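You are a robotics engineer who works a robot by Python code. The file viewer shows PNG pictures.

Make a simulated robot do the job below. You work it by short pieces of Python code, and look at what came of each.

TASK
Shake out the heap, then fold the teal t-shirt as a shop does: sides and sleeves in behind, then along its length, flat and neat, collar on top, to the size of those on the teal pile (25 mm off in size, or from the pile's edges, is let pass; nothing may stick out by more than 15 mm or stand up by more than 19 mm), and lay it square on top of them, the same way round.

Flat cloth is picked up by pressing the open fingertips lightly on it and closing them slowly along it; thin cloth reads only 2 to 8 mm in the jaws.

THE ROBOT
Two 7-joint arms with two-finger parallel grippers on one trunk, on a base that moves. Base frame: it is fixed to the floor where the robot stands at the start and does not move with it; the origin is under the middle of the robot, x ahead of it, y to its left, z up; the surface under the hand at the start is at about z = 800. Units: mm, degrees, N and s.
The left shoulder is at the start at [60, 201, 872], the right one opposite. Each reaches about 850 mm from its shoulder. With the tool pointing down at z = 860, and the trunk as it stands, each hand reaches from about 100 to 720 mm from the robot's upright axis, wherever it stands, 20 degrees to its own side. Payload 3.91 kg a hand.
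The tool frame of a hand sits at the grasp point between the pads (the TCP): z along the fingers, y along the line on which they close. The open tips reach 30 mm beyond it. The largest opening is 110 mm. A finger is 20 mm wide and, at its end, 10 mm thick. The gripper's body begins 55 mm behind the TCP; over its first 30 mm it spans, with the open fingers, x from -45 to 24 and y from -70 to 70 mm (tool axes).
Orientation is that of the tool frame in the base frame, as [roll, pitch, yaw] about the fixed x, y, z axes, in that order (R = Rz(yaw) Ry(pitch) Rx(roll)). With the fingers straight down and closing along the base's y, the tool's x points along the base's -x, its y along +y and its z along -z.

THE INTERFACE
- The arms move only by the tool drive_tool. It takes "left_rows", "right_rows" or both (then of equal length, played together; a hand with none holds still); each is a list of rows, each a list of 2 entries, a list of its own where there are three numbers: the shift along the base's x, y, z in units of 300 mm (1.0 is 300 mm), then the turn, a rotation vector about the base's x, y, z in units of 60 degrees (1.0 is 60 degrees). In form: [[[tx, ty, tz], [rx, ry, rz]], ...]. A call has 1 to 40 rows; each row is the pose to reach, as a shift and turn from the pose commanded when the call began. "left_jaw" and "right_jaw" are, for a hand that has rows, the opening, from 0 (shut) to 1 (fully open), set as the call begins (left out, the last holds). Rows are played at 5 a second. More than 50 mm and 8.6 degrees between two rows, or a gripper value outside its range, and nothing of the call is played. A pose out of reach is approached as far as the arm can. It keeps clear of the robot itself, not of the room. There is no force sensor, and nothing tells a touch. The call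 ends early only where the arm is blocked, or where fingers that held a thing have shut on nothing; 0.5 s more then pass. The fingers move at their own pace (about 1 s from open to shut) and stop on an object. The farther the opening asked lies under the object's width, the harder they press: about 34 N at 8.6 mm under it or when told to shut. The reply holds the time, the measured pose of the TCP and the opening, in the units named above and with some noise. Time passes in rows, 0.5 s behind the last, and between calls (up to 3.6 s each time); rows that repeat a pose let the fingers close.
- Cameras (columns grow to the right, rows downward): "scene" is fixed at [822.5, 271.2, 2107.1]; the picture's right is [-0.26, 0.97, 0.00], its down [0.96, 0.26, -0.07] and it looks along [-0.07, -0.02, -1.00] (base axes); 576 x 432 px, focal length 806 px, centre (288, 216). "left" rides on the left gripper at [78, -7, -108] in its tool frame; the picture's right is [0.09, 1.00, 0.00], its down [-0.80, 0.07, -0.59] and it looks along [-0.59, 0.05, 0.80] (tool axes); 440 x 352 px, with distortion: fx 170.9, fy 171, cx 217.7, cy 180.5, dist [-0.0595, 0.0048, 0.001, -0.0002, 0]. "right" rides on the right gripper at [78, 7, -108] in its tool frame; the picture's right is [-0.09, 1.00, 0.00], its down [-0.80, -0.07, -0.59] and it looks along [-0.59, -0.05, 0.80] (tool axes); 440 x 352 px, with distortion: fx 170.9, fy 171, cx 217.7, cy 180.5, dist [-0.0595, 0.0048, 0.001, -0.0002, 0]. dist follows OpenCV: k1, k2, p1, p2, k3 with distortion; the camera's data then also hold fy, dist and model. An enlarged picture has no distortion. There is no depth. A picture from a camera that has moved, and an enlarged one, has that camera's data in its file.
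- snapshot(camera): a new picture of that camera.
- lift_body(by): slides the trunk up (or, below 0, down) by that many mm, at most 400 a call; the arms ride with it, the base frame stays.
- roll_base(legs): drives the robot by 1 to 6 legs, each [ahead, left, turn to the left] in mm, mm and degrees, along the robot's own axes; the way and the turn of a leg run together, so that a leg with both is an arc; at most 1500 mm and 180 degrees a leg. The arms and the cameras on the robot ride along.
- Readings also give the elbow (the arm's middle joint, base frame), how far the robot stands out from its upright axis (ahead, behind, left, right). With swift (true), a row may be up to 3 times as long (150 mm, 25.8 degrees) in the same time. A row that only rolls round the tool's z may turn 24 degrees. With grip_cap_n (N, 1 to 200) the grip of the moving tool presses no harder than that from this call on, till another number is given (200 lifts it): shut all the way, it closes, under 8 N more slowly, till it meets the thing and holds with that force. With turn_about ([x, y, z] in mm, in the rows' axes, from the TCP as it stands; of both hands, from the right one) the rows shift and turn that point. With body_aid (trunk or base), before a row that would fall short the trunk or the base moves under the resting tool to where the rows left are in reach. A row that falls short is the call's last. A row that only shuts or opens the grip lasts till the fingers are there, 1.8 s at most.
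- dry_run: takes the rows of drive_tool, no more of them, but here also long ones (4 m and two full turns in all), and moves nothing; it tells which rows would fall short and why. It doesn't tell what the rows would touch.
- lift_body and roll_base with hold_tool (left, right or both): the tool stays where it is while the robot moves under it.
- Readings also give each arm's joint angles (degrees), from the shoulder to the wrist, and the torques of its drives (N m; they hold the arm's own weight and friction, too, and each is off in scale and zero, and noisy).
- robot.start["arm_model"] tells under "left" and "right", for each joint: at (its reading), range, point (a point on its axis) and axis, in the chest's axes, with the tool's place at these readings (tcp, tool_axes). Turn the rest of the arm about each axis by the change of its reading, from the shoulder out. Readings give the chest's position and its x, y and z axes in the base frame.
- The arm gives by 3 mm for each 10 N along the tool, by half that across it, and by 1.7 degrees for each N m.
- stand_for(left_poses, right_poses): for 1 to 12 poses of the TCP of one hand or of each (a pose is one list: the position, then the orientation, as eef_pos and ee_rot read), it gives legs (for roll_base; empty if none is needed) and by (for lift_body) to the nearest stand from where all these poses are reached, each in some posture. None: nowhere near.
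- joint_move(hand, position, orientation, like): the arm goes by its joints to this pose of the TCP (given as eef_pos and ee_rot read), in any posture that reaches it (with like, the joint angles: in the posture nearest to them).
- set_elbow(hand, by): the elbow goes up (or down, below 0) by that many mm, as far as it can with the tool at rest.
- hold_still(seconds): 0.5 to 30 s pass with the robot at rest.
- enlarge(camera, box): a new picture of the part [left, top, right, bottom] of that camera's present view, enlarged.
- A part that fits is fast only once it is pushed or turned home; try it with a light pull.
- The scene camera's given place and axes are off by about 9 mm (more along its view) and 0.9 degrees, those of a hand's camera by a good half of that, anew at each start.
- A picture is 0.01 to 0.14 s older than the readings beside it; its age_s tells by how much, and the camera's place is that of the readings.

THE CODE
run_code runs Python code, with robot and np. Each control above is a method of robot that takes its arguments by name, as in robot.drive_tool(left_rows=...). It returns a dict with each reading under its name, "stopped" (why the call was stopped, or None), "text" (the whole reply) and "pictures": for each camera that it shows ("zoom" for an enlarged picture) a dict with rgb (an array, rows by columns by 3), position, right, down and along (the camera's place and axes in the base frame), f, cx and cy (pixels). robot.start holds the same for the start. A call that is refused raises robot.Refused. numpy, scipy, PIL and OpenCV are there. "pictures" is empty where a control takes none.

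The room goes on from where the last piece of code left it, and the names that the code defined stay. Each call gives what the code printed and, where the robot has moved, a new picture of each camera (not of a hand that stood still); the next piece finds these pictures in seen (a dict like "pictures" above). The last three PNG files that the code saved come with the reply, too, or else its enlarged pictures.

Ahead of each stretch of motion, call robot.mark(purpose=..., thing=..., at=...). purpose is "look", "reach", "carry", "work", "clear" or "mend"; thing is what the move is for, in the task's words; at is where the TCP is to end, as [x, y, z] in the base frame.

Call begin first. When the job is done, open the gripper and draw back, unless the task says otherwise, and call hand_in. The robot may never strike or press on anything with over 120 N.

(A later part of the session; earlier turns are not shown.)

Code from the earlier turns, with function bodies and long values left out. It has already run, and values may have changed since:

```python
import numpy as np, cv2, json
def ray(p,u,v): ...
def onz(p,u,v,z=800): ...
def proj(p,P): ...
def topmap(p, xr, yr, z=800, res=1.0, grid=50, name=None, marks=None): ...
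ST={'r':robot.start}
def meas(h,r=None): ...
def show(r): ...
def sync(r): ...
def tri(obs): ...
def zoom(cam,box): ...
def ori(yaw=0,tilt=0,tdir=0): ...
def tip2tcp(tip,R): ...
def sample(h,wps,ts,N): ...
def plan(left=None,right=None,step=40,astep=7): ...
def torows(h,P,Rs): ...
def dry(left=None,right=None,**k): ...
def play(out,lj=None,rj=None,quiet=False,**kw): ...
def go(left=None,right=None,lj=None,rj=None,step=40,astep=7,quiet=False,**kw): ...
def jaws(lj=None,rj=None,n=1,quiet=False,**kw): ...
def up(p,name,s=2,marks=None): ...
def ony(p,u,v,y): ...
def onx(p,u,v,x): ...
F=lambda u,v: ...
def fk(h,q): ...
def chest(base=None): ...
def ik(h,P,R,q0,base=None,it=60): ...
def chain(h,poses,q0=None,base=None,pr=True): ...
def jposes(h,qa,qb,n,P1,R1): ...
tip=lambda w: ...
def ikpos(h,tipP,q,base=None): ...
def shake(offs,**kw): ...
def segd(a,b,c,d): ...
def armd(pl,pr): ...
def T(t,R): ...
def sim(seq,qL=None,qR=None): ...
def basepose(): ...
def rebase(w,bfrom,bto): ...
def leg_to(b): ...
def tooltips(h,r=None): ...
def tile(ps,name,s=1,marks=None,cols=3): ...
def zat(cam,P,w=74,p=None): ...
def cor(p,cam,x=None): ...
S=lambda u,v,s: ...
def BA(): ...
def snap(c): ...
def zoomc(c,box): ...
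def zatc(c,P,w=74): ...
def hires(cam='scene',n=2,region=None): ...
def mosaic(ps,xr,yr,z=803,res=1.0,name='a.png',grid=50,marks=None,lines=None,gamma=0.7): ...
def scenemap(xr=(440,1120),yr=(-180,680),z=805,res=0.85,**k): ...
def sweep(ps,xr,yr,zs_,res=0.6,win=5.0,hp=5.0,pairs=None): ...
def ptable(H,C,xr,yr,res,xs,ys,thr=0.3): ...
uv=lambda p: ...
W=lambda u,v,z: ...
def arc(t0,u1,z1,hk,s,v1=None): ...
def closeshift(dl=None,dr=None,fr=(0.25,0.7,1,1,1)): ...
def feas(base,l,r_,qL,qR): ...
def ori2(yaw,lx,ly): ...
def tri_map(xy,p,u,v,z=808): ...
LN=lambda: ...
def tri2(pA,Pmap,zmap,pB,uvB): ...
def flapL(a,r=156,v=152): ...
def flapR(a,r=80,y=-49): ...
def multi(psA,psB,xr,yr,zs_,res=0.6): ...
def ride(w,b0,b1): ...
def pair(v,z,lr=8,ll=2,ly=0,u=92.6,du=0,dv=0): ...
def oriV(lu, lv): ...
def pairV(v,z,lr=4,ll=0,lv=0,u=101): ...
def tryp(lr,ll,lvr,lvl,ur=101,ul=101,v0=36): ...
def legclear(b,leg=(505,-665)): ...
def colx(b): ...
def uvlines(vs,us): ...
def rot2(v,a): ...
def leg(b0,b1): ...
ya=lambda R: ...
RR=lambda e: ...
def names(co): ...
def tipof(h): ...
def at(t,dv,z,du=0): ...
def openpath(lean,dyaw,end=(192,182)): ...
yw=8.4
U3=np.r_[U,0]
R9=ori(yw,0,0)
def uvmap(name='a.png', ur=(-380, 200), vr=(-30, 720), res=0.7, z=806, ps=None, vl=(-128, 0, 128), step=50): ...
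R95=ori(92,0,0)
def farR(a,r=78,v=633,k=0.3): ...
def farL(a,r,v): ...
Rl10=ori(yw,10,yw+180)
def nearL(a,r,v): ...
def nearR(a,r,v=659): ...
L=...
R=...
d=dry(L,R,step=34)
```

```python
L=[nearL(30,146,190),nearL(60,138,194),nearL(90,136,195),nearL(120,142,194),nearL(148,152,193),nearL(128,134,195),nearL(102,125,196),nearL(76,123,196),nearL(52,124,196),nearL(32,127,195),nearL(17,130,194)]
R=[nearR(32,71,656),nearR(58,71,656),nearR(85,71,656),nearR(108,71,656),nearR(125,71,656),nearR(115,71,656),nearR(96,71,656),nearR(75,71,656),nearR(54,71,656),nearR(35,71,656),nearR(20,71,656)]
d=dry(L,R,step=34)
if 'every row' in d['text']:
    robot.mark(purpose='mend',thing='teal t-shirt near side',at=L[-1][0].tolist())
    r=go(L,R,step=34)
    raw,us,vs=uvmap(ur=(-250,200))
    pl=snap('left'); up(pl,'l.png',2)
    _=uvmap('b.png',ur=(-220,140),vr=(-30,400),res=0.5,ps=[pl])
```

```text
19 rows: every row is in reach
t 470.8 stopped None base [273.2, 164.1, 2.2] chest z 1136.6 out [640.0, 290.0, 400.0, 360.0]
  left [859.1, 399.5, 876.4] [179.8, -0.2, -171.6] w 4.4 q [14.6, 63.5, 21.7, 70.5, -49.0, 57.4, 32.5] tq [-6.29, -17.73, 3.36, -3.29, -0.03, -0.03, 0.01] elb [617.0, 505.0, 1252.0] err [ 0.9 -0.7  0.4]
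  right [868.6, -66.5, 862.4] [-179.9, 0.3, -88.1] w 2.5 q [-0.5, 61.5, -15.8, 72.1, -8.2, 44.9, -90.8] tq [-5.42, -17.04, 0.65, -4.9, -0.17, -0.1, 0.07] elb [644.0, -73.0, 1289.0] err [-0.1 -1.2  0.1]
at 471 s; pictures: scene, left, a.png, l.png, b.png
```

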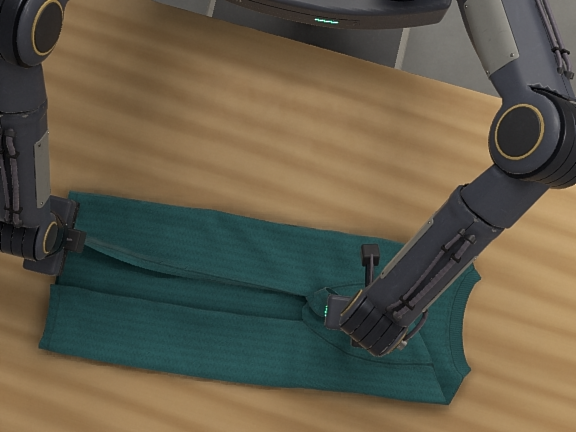

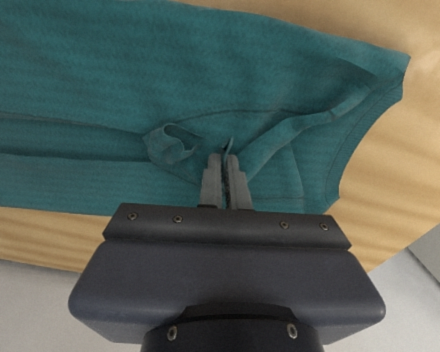

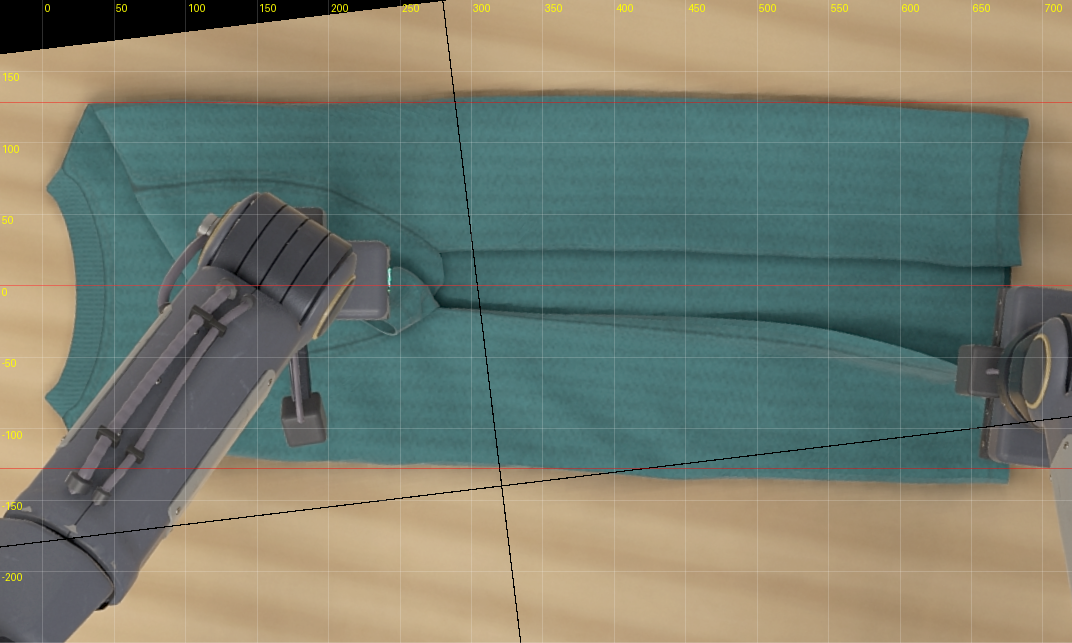

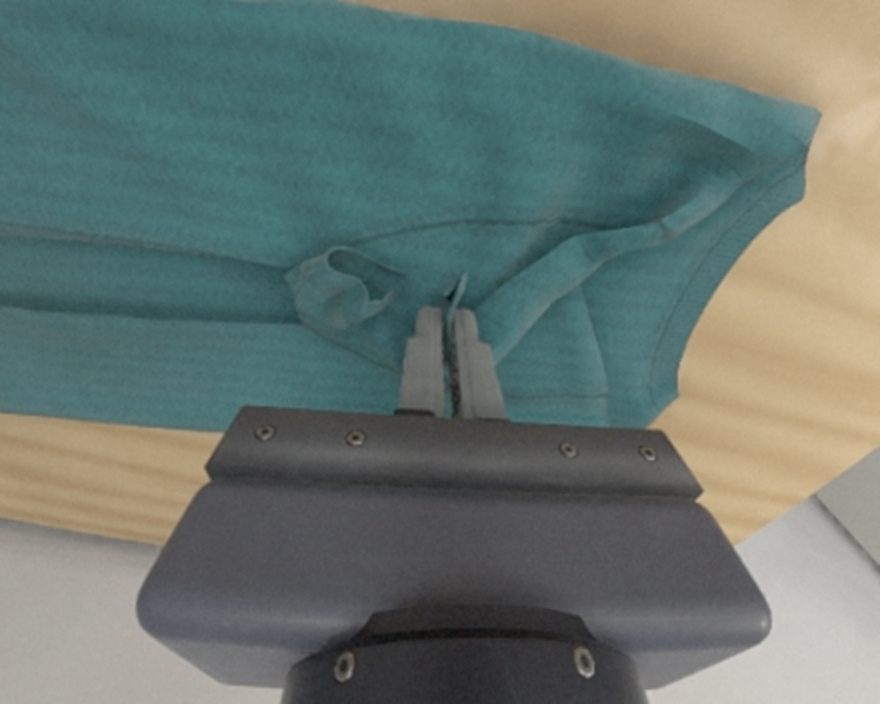

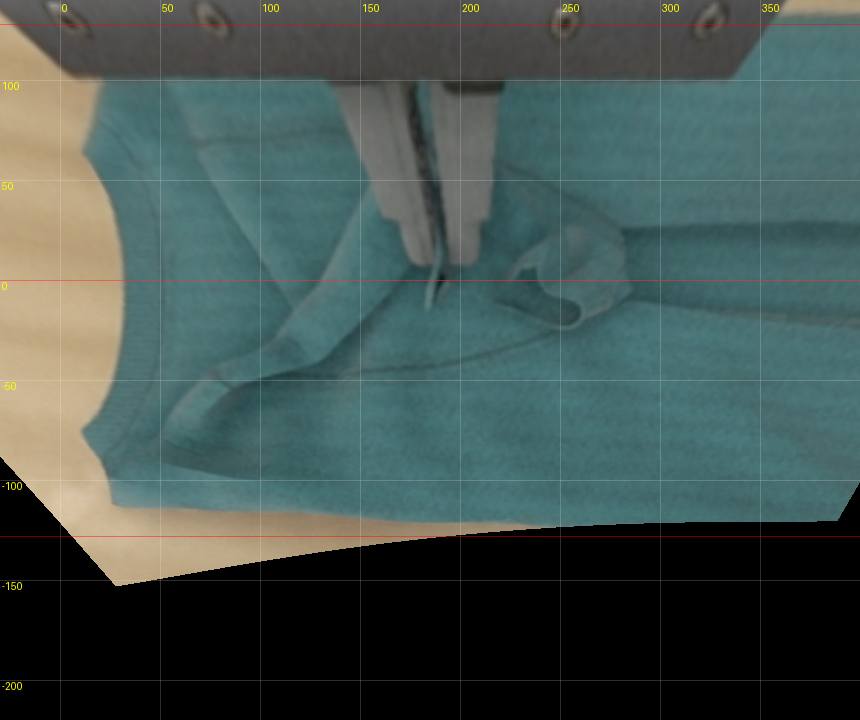

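```python
L=[T(W(8,193,834),R9),T(W(14,193,826),R9)]
robot.mark(purpose='mend',thing='teal t-shirt near sleeve',at=T(W(110,186,880),R9)[0].tolist())
r=go(L,None,step=15,quiet=True)
L=[T(W(14,193,826),R9),T(W(15,193,826),R9),T(W(18,193,825),R9),T(W(35,192,824),R9),T(W(58,191,823),R9),T(W(82,190,822),R9),T(W(104,189,822),R9),T(W(118,188,845),R9),T(W(105,200,885),R9),T(W(70,215,915),R9)]
d=dry(L,None,step=24)
r=go(L,None,lj=0.42,step=24)
pl=snap('left'); up(pl,'l.png',2)
_=uvmap('b.png',ur=(-160,160),vr=(-30,400),res=0.5,ps=[pl],z=815)
```

```text
11 rows: every row is in reach
t 475.1 stopped None base [273.2, 164.1, 2.2] chest z 1136.9 out [710.0, 290.0, 360.0, 360.0]
  left [933.6, 388.7, 946.4] [179.8, 0.1, -171.6] w 45.8 q [7.8, 69.3, 25.3, 44.5, -45.8, 74.8, 23.2] tq [-6.71, -18.84, 3.21, -4.48, 0.15, 0.1, -0.09] elb [639.0, 464.0, 1235.0] err [ 0.4 -1.3  1.4]
  right [868.4, -66.9, 862.4] [-179.9, 0.3, -88.1] w 2.5 q [-0.5, 61.6, -15.8, 72.0, -8.2, 44.9, -90.8] tq [-5.84, -16.72, 1.01, -5.51, -0.06, 0.0, 0.06] elb [644.0, -73.0, 1289.0] err [-0.3 -1.6  0.1]
at 475 s; pictures: scene, left, l.png, b.png
```

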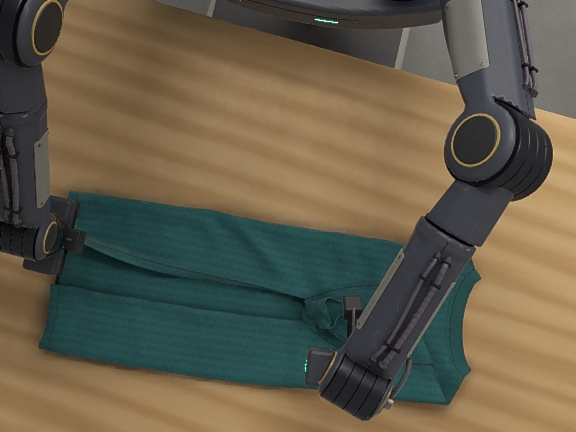

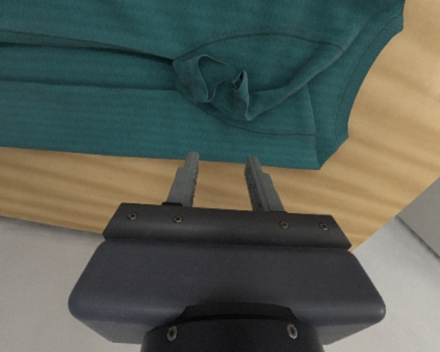

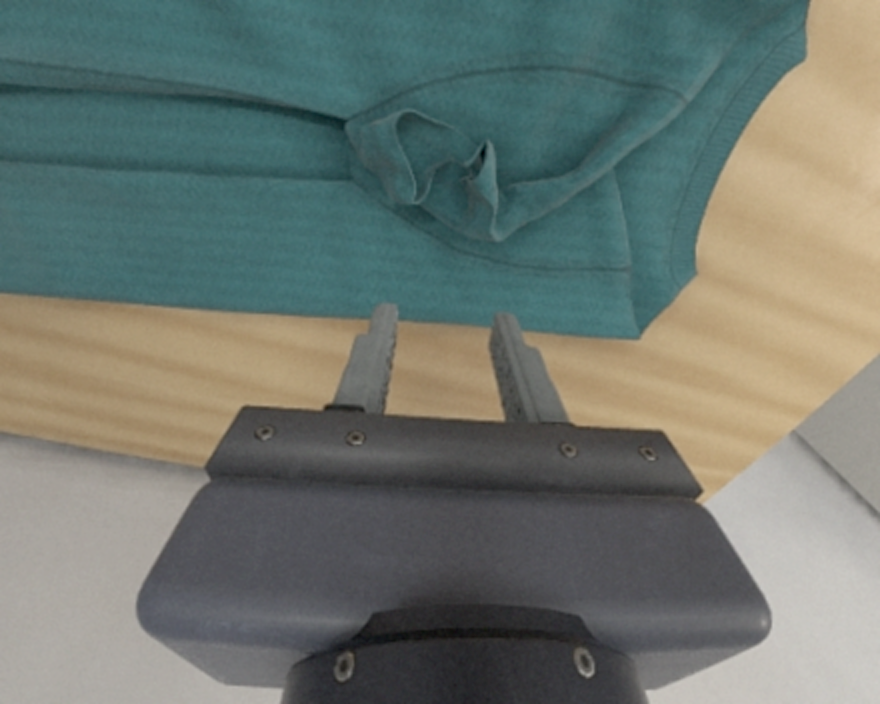

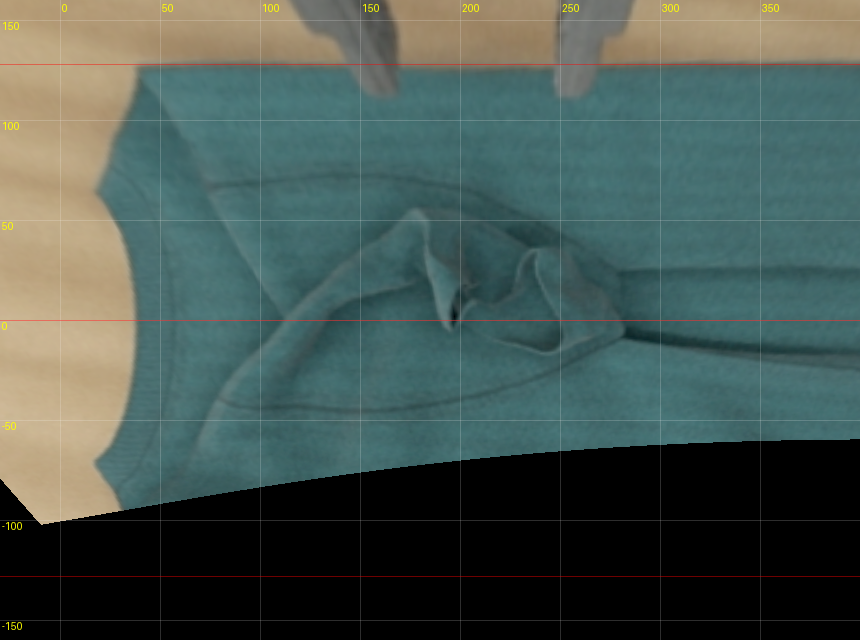

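```python
zl=zatc('left',W(15,210,828),w=120); up(zl,'l.png',2)
sc=zatc('scene',W(15,210,828),w=90); up(sc,'s.png',1.5)
```

```text
at 475 s; pictures: l.png, s.png
```

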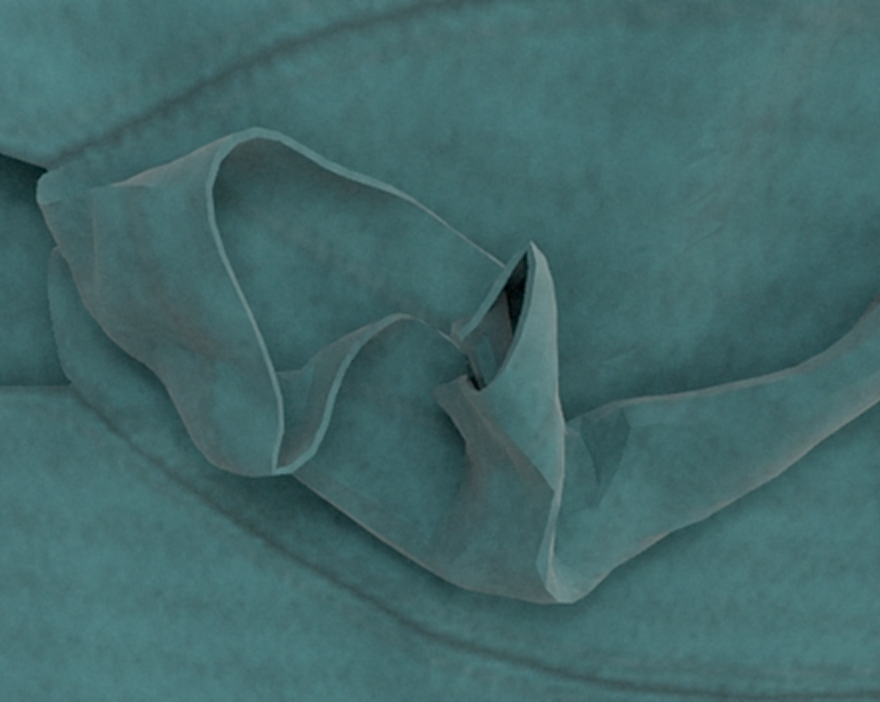

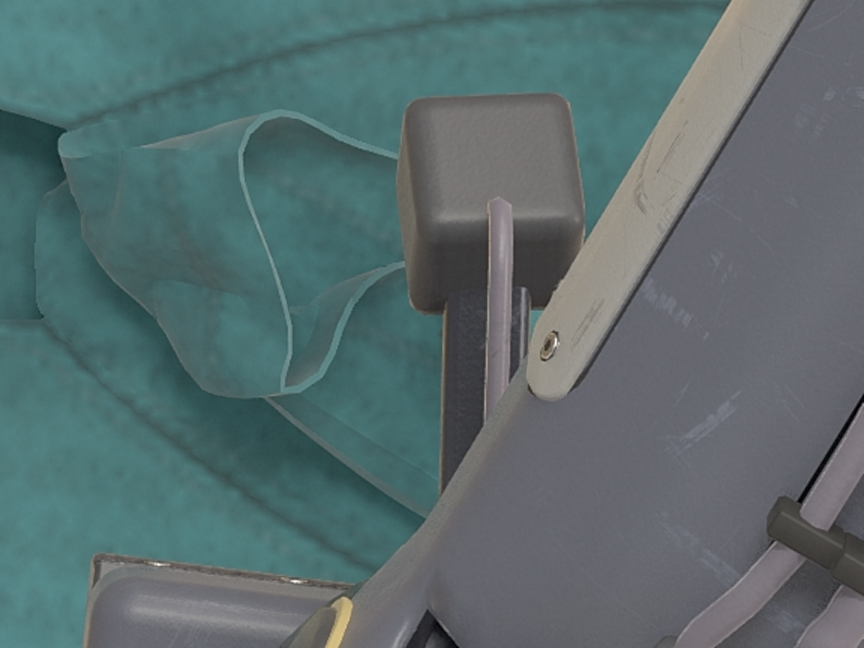

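```python
pts={'loop':((283,110),(255,128)),'loop2':((283,393),(278,471)),'underarm':((62,138),(42,175)),'rim':((402,265),(402,316)),'farund':((40,318),(68,385)),'foldx':((266,398),(296,476)),'kink':((243,155),(210,190))}
for k,(a_,b_) in pts.items():
    P_,e_=tri([(sc,a_[0]/1.5,a_[1]/1.5),(zl,b_[0]/2,b_[1]/2)]); print(k,np.round(uv(P_)),round(P_[2]),e_)
for z_ in (825,835,845):
    print(z_,[np.round(uv(onz(zl,a_/2,b_/2,z_))).tolist() for a_,b_ in [(532,243),(480,390),(455,330),(570,600),(555,490)]])
o=sweep([sc,zl],(800,940),(300,380),np.arange(798,850,1.0),res=0.5)
ptable(o[0],o[1],(800,940),(300,380),0.5,np.arange(930,805,-10),np.arange(375,300,-10))
```

```text
loop [-18. 242.] 845 [1.5, 1.5]
loop2 [ 28. 236.] 854 [0.0, 0.0]
underarm [ -8. 278.] 826 [0.9, 0.9]
rim [  4. 219.] 860 [0.2, 0.2]
farund [ 23. 277.] 818 [0.9, 0.9]
foldx [ 32. 236.] 832 [2.3, 2.3]
kink [-10. 248.] 854 [1.3, 1.3]
825 [[-5.0, 196.0], [17.0, 201.0], [9.0, 207.0], [53.0, 178.0], [33.0, 185.0]]
835 [[-6.0, 197.0], [16.0, 203.0], [8.0, 208.0], [50.0, 180.0], [31.0, 186.0]]
845 [[-6.0, 199.0], [15.0, 204.0], [7.0, 209.0], [47.0, 182.0], [29.0, 188.0]]
x\y    375   365   355   345   335   325   315   305
 930   844   814   814   814   815   849     .     .
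 920   818   819   818   818   818   834     .     .
 910   822   820   820   819   819   849   842     .
 900   829   847   844   826   822   822   834     .
 890   845   849   849   834   829   827   830     .
 880   848   849   849   849   837   832   827     .
 870   848   848   819   849   848   837   826     .
 860     .     .   821   825   800   799   801   799
 850     .     .   814   816   803   803   799   798
 840   798   811   802   801   798   798   798   798
 830   798   798   798     .     .     .     .     .
 820     .     .     .     .     .     .     .     .
 810     .     .     .     .     .     .     .     .
at 475 s; pictures: none, as the robot has not moved
```

```python
L=[T(W(20,200,895),R9),T(W(4,197,872),R9),T(W(4,197,843),R9)]
robot.mark(purpose='mend',thing='teal t-shirt near sleeve',at=L[-1][0].tolist())
r=go(L,None,lj=0.3,step=25,quiet=True)
r=jaws(lj=0,n=1)
r=go([T(W(25,193,868),R9),T(W(52,190,868),R9),T(W(70,190,848),R9)],None,step=22)
pl=snap('left'); up(pl,'l.png',2)
raw,us,vs=uvmap(ur=(-250,200))
```

```text
t 477.7 stopped None base [273.2, 164.1, 2.2] chest z 1136.1 out [650.0, 290.0, 400.0, 360.0]
  left [865.5, 397.6, 873.8] [179.8, -0.1, -171.7] w 2.6 q [14.5, 64.8, 22.5, 68.5, -49.6, 58.2, 32.2] tq [-6.42, -17.86, 3.63, -3.55, 0.09, 0.08, 0.01] elb [620.0, 504.1, 1245.0] err [ 0.3 -0.6  0.8]
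  right [868.4, -66.7, 862.4] [-179.9, 0.2, -88.1] w 2.5 q [-0.6, 61.5, -15.8, 72.1, -8.2, 45.0, -90.8] tq [-5.67, -17.11, 1.14, -5.3, -0.1, -0.06, 0.1] elb [643.0, -73.0, 1289.1] err [-0.3 -1.4  0.1]
t 479.1 stopped None base [273.2, 164.1, 2.2] chest z 1136.1 out [710.0, 290.0, 370.0, 360.0]
  left [929.6, 414.1, 879.4] [179.8, -0.1, -171.6] w 2.6 q [11.6, 74.1, 23.2, 44.5, -46.5, 68.5, 20.9] tq [-6.86, -18.84, 2.72, -4.45, -0.02, -0.01, -0.04] elb [643.0, 476.0, 1201.0] err [ 0.1 -0.7  1.4]
  right [868.2, -66.7, 862.6] [-179.9, 0.2, -88.1] w 2.5 q [-0.6, 61.4, -15.8, 72.2, -8.2, 45.0, -90.8] tq [-5.96, -16.8, 1.06, -5.17, -0.05, -0.05, 0.06] elb [643.0, -73.0, 1289.1] err [-0.5 -1.4  0.3]
at 480 s; pictures: scene, left, l.png, a.png
```

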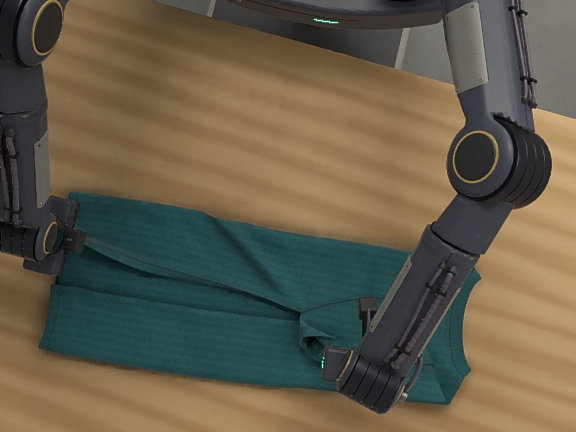

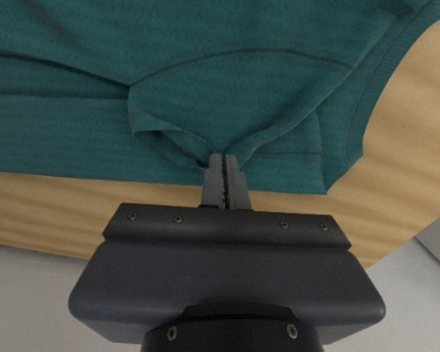

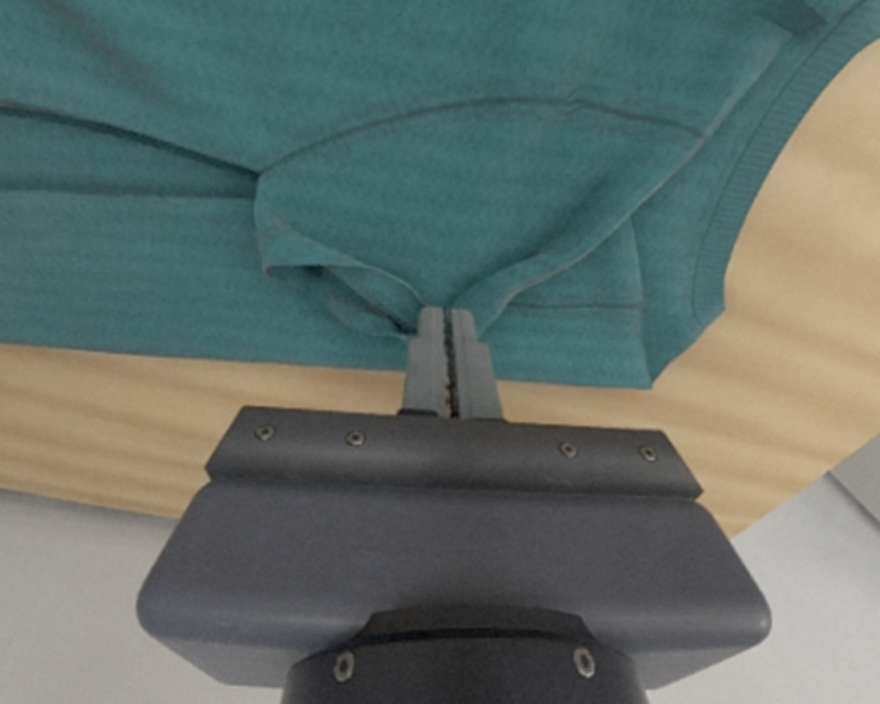

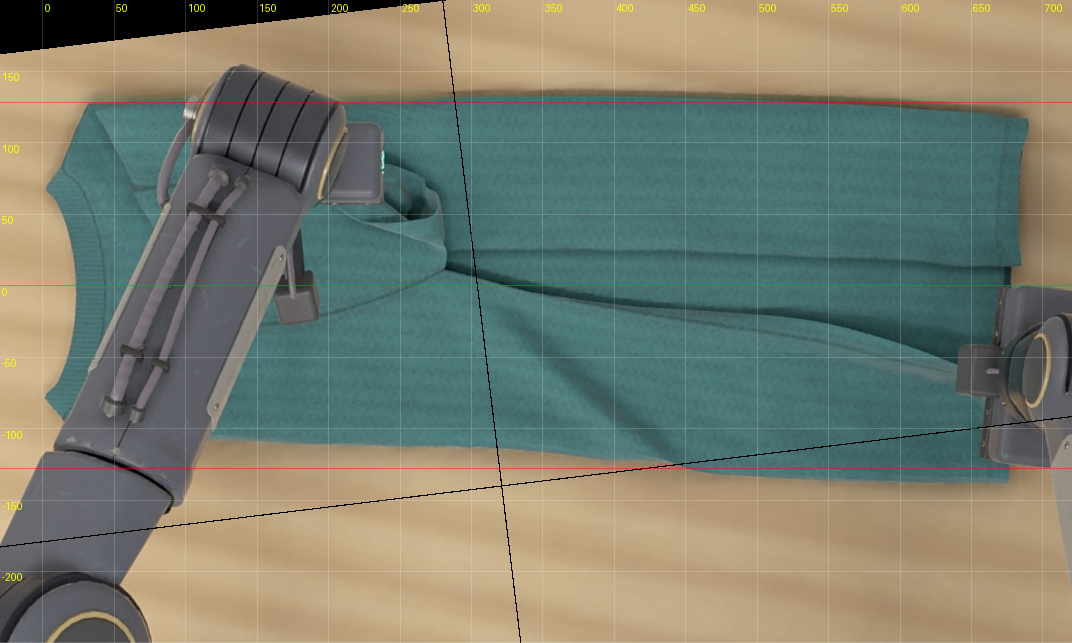

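```python
L=[nearL(30,172,188),nearL(55,160,187),nearL(82,155,186),nearL(110,156,186),nearL(138,162,186),nearL(152,168,186),nearL(132,150,185),nearL(105,141,184),nearL(78,139,184),nearL(54,140,184),nearL(34,144,184),nearL(18,149,184)]
R=[nearR(28,71,656),nearR(50,71,656),nearR(75,71,656),nearR(98,71,656),nearR(118,71,656),nearR(126,71,656),nearR(115,71,656),nearR(96,72,656),nearR(75,73,656),nearR(54,74,656),nearR(35,74,656),nearR(20,74,656)]
d=dry(L,R,step=34)
if 'every row' in d['text']:
    robot.mark(purpose='mend',thing='teal t-shirt near side',at=L[-1][0].tolist())
    r=go(L,R,step=34)
    raw,us,vs=uvmap(ur=(-250,200))
    pl=snap('left'); up(pl,'l.png',2)
    _=uvmap('b.png',ur=(-220,140),vr=(-30,400),res=0.5,ps=[pl])
```

```text
22 rows: every row is in reach
t 484.5 stopped None base [273.2, 164.1, 2.2] chest z 1136.5 out [660.0, 290.0, 410.0, 360.0]
  left [874.3, 411.4, 884.8] [179.9, -0.2, -171.8] w 2.6 q [15.4, 64.6, 23.3, 65.8, -48.9, 60.6, 29.3] tq [-5.75, -18.08, 3.39, -3.45, -0.04, -0.02, 0.0] elb [618.0, 508.0, 1245.0] err [ 0.4 -1.2  0.8]
  right [871.5, -65.7, 863.7] [-179.9, 0.3, -88.1] w 2.5 q [-0.7, 61.8, -15.9, 71.2, -8.0, 45.6, -90.9] tq [-6.01, -17.58, 0.97, -4.72, -0.14, -0.09, 0.05] elb [644.0, -71.9, 1288.0] err [ 0.  -0.8  0.4]
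at 485 s; pictures: scene, right, left, a.png, l.png, b.png
```

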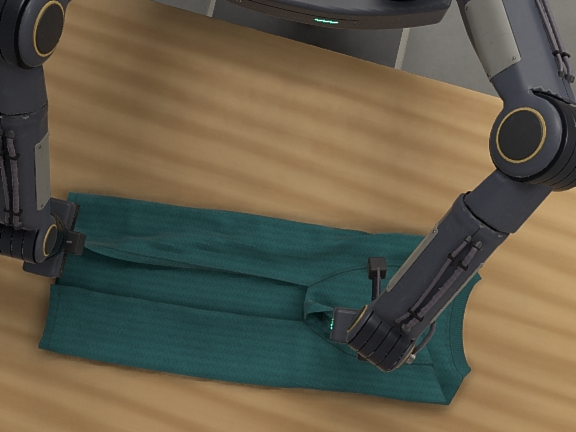

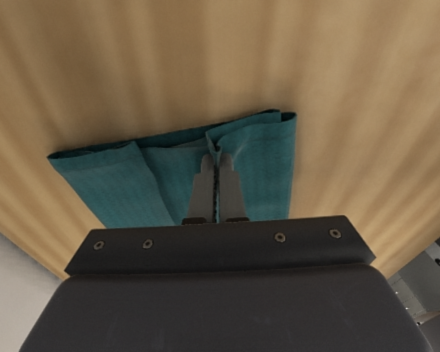

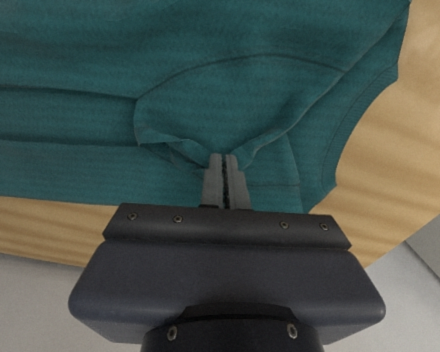

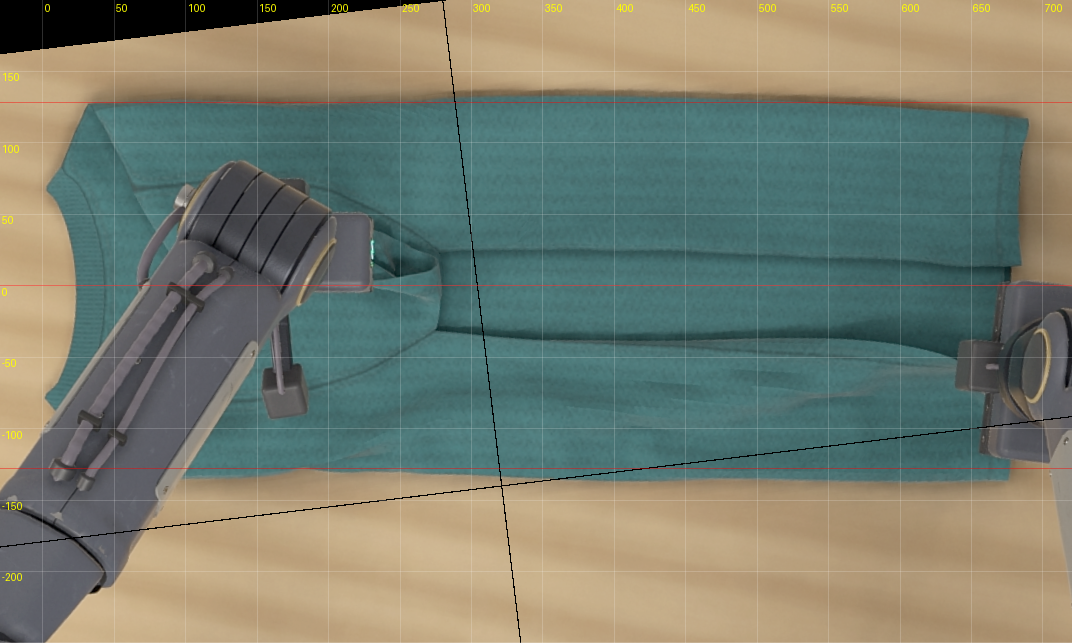

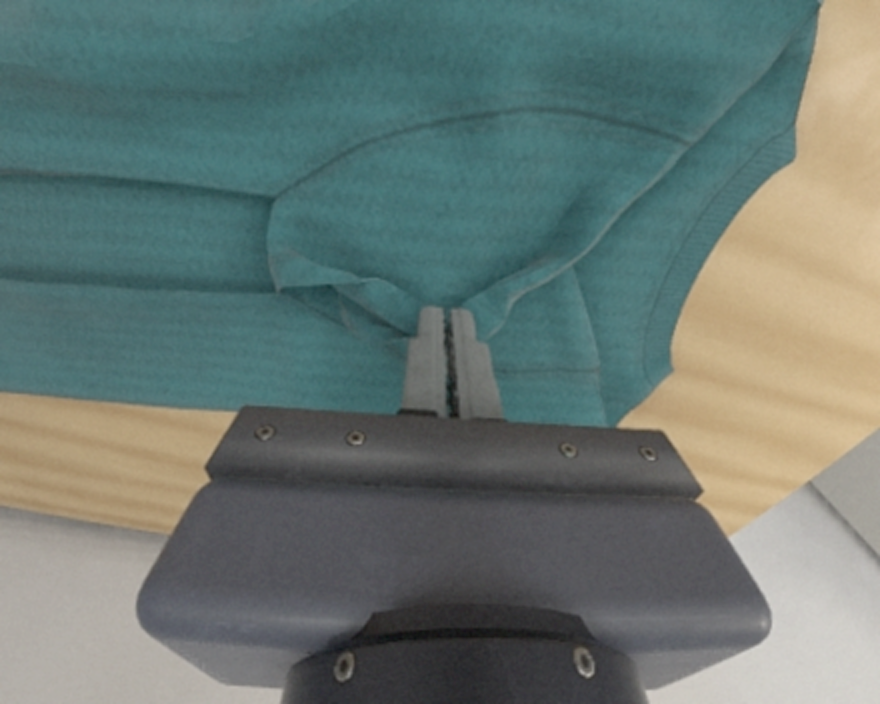

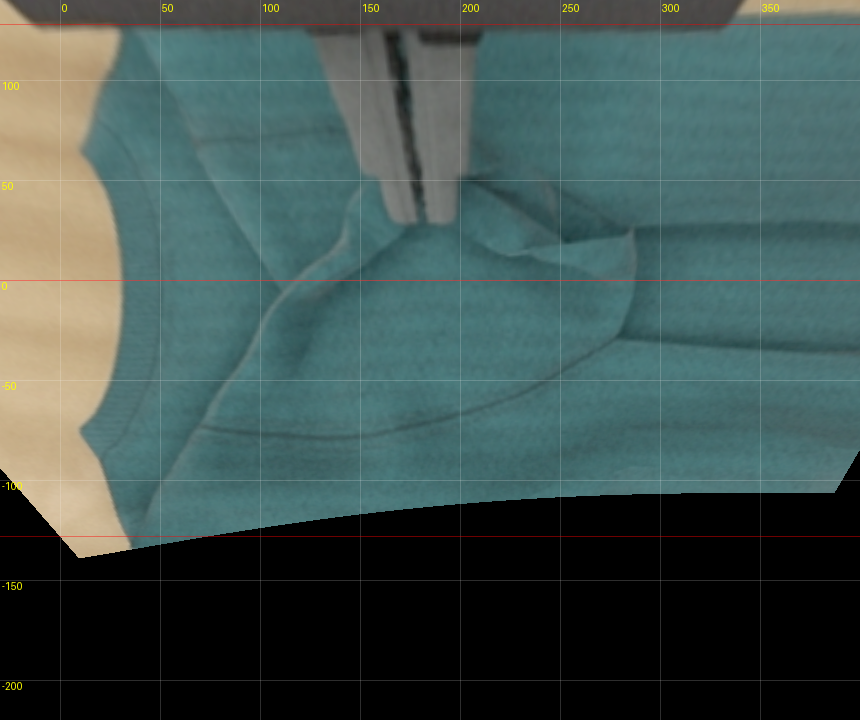

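```python
L=[T(W(24,180,840),R9),T(W(32,176,826),R9)]
R=[T(W(-51,658,822),R95),T(W(-45,660,811),R95)]
robot.mark(purpose='work',thing='teal t-shirt near side',at=L[-1][0].tolist())
r=go(L,R,step=14)
raw,us,vs=uvmap(ur=(-250,200))
pl=snap('left'); up(pl,'l.png',2); pr=snap('right'); up(pr,'r.png',2)
```

```text
t 486.1 stopped None base [273.2, 164.1, 2.2] chest z 1136.5 out [670.0, 290.0, 400.0, 360.0]
  left [889.8, 422.9, 857.2] [179.9, 0.0, -171.8] w 2.6 q [15.9, 69.4, 22.5, 59.4, -49.0, 60.2, 26.1] tq [-6.36, -18.94, 3.12, -3.5, -0.08, -0.08, 0.01] elb [628.0, 505.0, 1219.0] err [-0.1 -0.2  1.2]
  right [883.8, -67.9, 841.4] [-179.9, 0.3, -88.1] w 2.5 q [1.0, 66.0, -15.3, 66.4, -7.9, 46.0, -91.3] tq [-5.88, -17.92, 0.74, -4.63, -0.11, -0.13, 0.07] elb [655.0, -72.0, 1264.0] err [-0.6 -0.9  0.4]
at 486 s; pictures: scene, right, left, a.png, l.png, r.png
```

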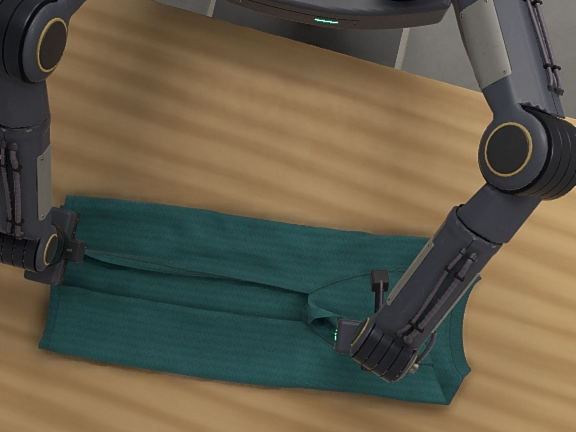

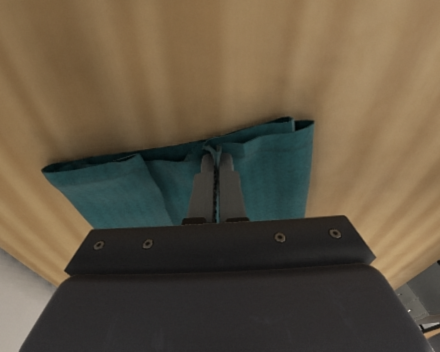

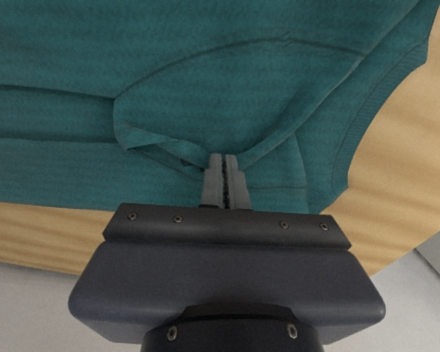

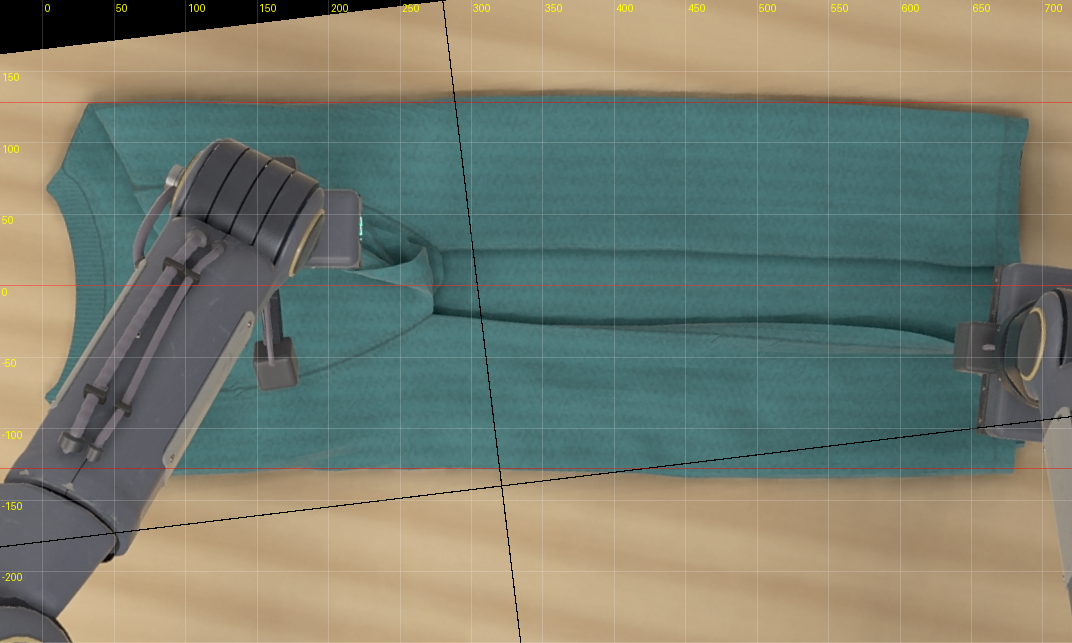

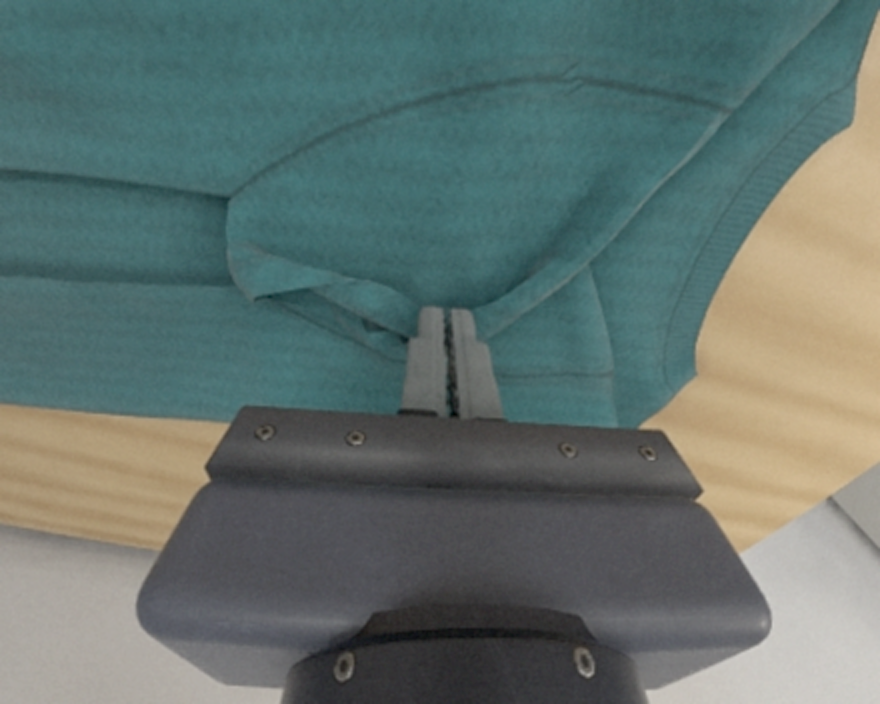

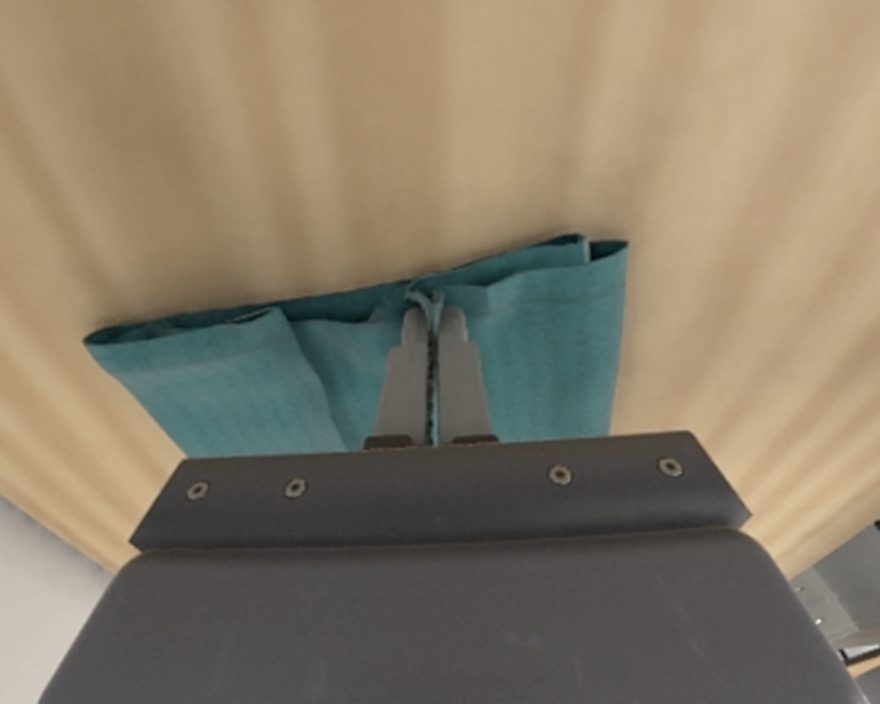

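```python
robot.mark(purpose='clear',thing='teal t-shirt near side',at=T(W(60,260,930),R9)[0].tolist())
L=[T(W(33,176,823),R9),T(W(34,177,822),R9),T(W(35,179,821),R9),T(W(38,181,821),R9),T(W(50,183,821),R9),T(W(68,185,821),R9),T(W(88,188,823),R9),T(W(102,195,850),R9),T(W(100,225,895),R9),T(W(90,290,925),R9),T(W(80,350,930),R9)]
R=[T(W(-43,660,811),R95),T(W(-37,660,811),R95),T(W(-30,660,811),R95),T(W(-24,660,811),R95),T(W(-12,661,811),R95),T(W(2,662,812),R95),T(W(12,664,820),R95),T(W(10,670,845),R95),T(W(-10,680,875),ori(85,0,0)),T(W(-40,690,895),ori(75,0,0)),T(W(-60,695,900),ori(66,0,0))]
d=dry(L,R,step=24)
if 'every row' in d['text']:
    r=go(L,R,lj=0.55,rj=0.3,step=24)
    raw,us,vs=uvmap(ur=(-250,200))
    pl=snap('left'); up(pl,'l.png',2); pr=snap('right'); up(pr,'r.png',2)
```

```text
14 rows: every row is in reach
t 490.0 stopped None base [273.2, 164.1, 2.2] chest z 1137.1 out [740.0, 290.0, 290.0, 390.0]
  left [963.4, 256.8, 961.3] [179.8, 0.1, -171.8] w 60.6 q [-9.3, 83.5, 22.7, 18.3, -42.5, 85.6, 24.9] tq [-6.74, -20.72, 1.21, -4.44, 0.07, -0.03, -0.03] elb [662.0, 346.0, 1192.0] err [ 0.6 -1.1  1.3]
  right [875.2, -105.7, 930.2] [179.8, 0.3, -114.2] w 33.5 q [-2.0, 54.8, -21.5, 70.1, -2.5, 53.3, -72.4] tq [-5.46, -16.03, 0.55, -5.74, -0.07, 0.0, 0.05] elb [623.0, -79.0, 1323.0] err [ 0.5 -1.9  0.2]
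at 490 s; pictures: scene, right, left, a.png, l.png, r.png
```

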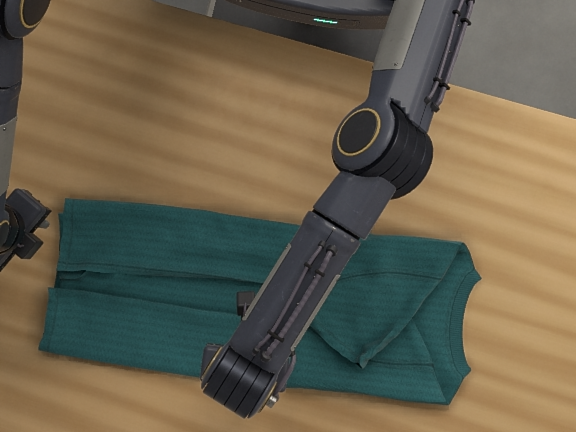

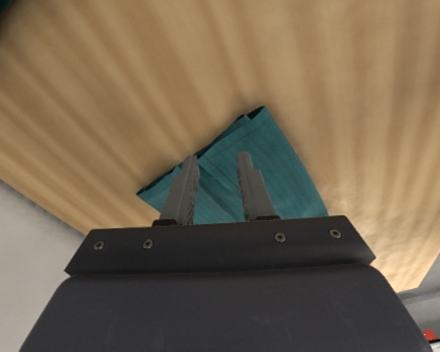

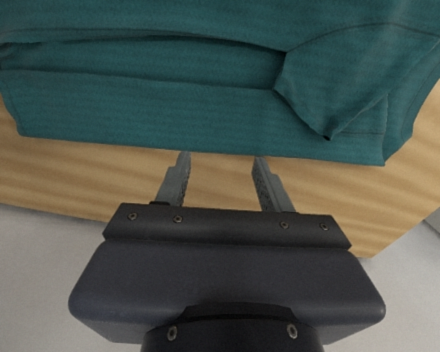

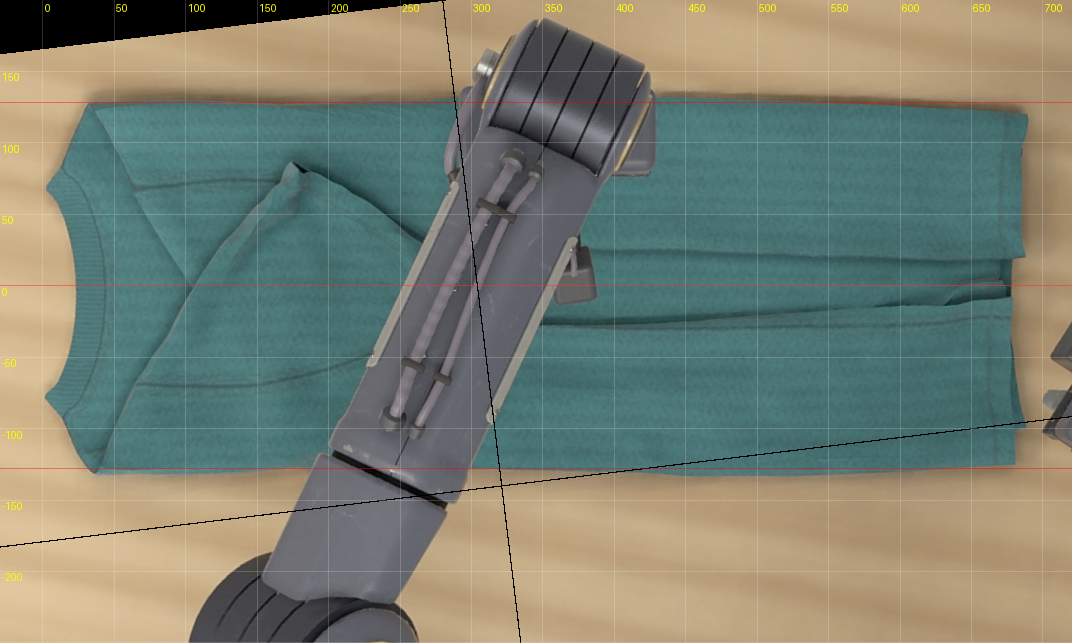

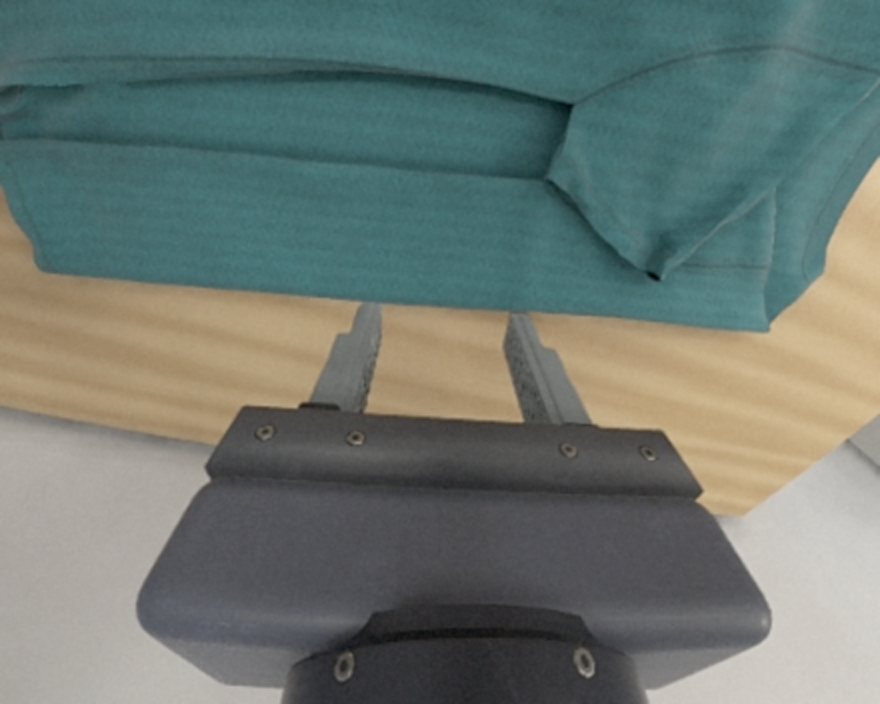

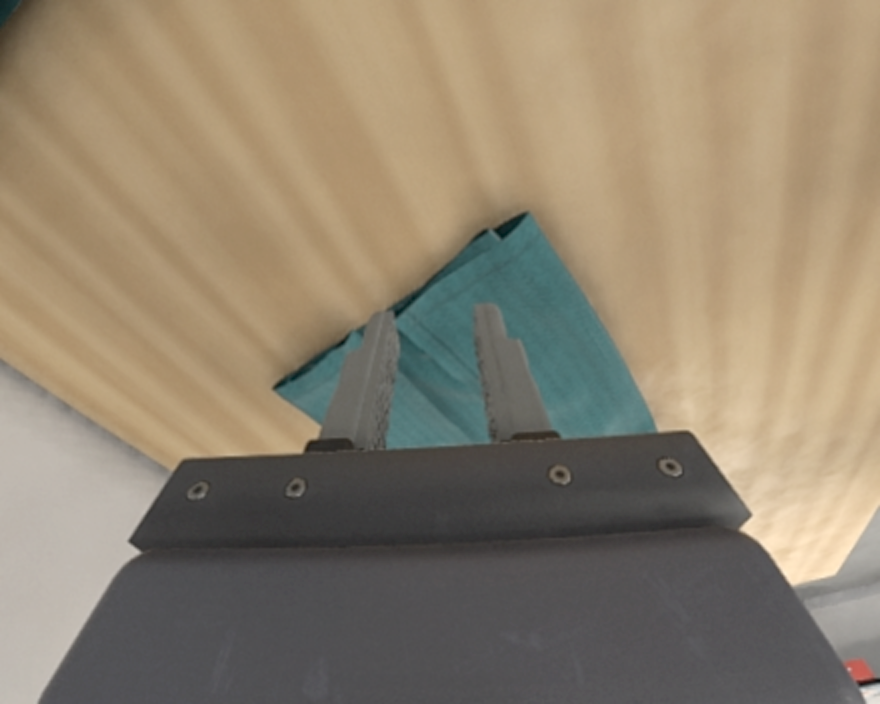

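```python
r=ST['r']
qL=np.array(r['left_joints'] if 'left_joints' in r else 0); print([k for k in r.keys()])
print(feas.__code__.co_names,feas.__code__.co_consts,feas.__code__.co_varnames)
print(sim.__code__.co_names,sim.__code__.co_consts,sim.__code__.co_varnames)
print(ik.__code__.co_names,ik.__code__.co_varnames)
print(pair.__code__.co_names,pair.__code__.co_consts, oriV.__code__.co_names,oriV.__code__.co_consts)
```

```text
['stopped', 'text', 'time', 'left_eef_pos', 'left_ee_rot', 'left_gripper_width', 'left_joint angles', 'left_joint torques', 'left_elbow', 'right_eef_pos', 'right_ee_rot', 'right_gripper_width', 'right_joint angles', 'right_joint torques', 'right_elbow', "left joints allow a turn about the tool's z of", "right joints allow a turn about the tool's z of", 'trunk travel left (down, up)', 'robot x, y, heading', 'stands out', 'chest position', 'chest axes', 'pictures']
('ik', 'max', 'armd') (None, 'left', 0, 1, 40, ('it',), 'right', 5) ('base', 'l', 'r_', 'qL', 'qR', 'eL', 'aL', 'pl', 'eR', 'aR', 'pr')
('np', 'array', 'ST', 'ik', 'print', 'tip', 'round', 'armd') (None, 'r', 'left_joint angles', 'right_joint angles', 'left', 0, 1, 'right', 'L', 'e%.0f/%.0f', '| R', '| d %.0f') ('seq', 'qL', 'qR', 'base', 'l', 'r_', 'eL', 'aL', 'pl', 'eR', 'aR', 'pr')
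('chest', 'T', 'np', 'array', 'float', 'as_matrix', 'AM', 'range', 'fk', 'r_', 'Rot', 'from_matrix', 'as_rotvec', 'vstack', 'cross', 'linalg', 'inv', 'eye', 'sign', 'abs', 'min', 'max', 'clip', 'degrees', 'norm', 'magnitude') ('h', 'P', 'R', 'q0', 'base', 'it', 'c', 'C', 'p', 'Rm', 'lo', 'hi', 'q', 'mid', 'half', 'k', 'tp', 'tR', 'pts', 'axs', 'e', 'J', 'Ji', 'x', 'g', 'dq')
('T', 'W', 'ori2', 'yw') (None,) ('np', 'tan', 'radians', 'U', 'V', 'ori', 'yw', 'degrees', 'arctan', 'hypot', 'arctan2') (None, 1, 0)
at 490 s; pictures: none, as the robot has not moved
```

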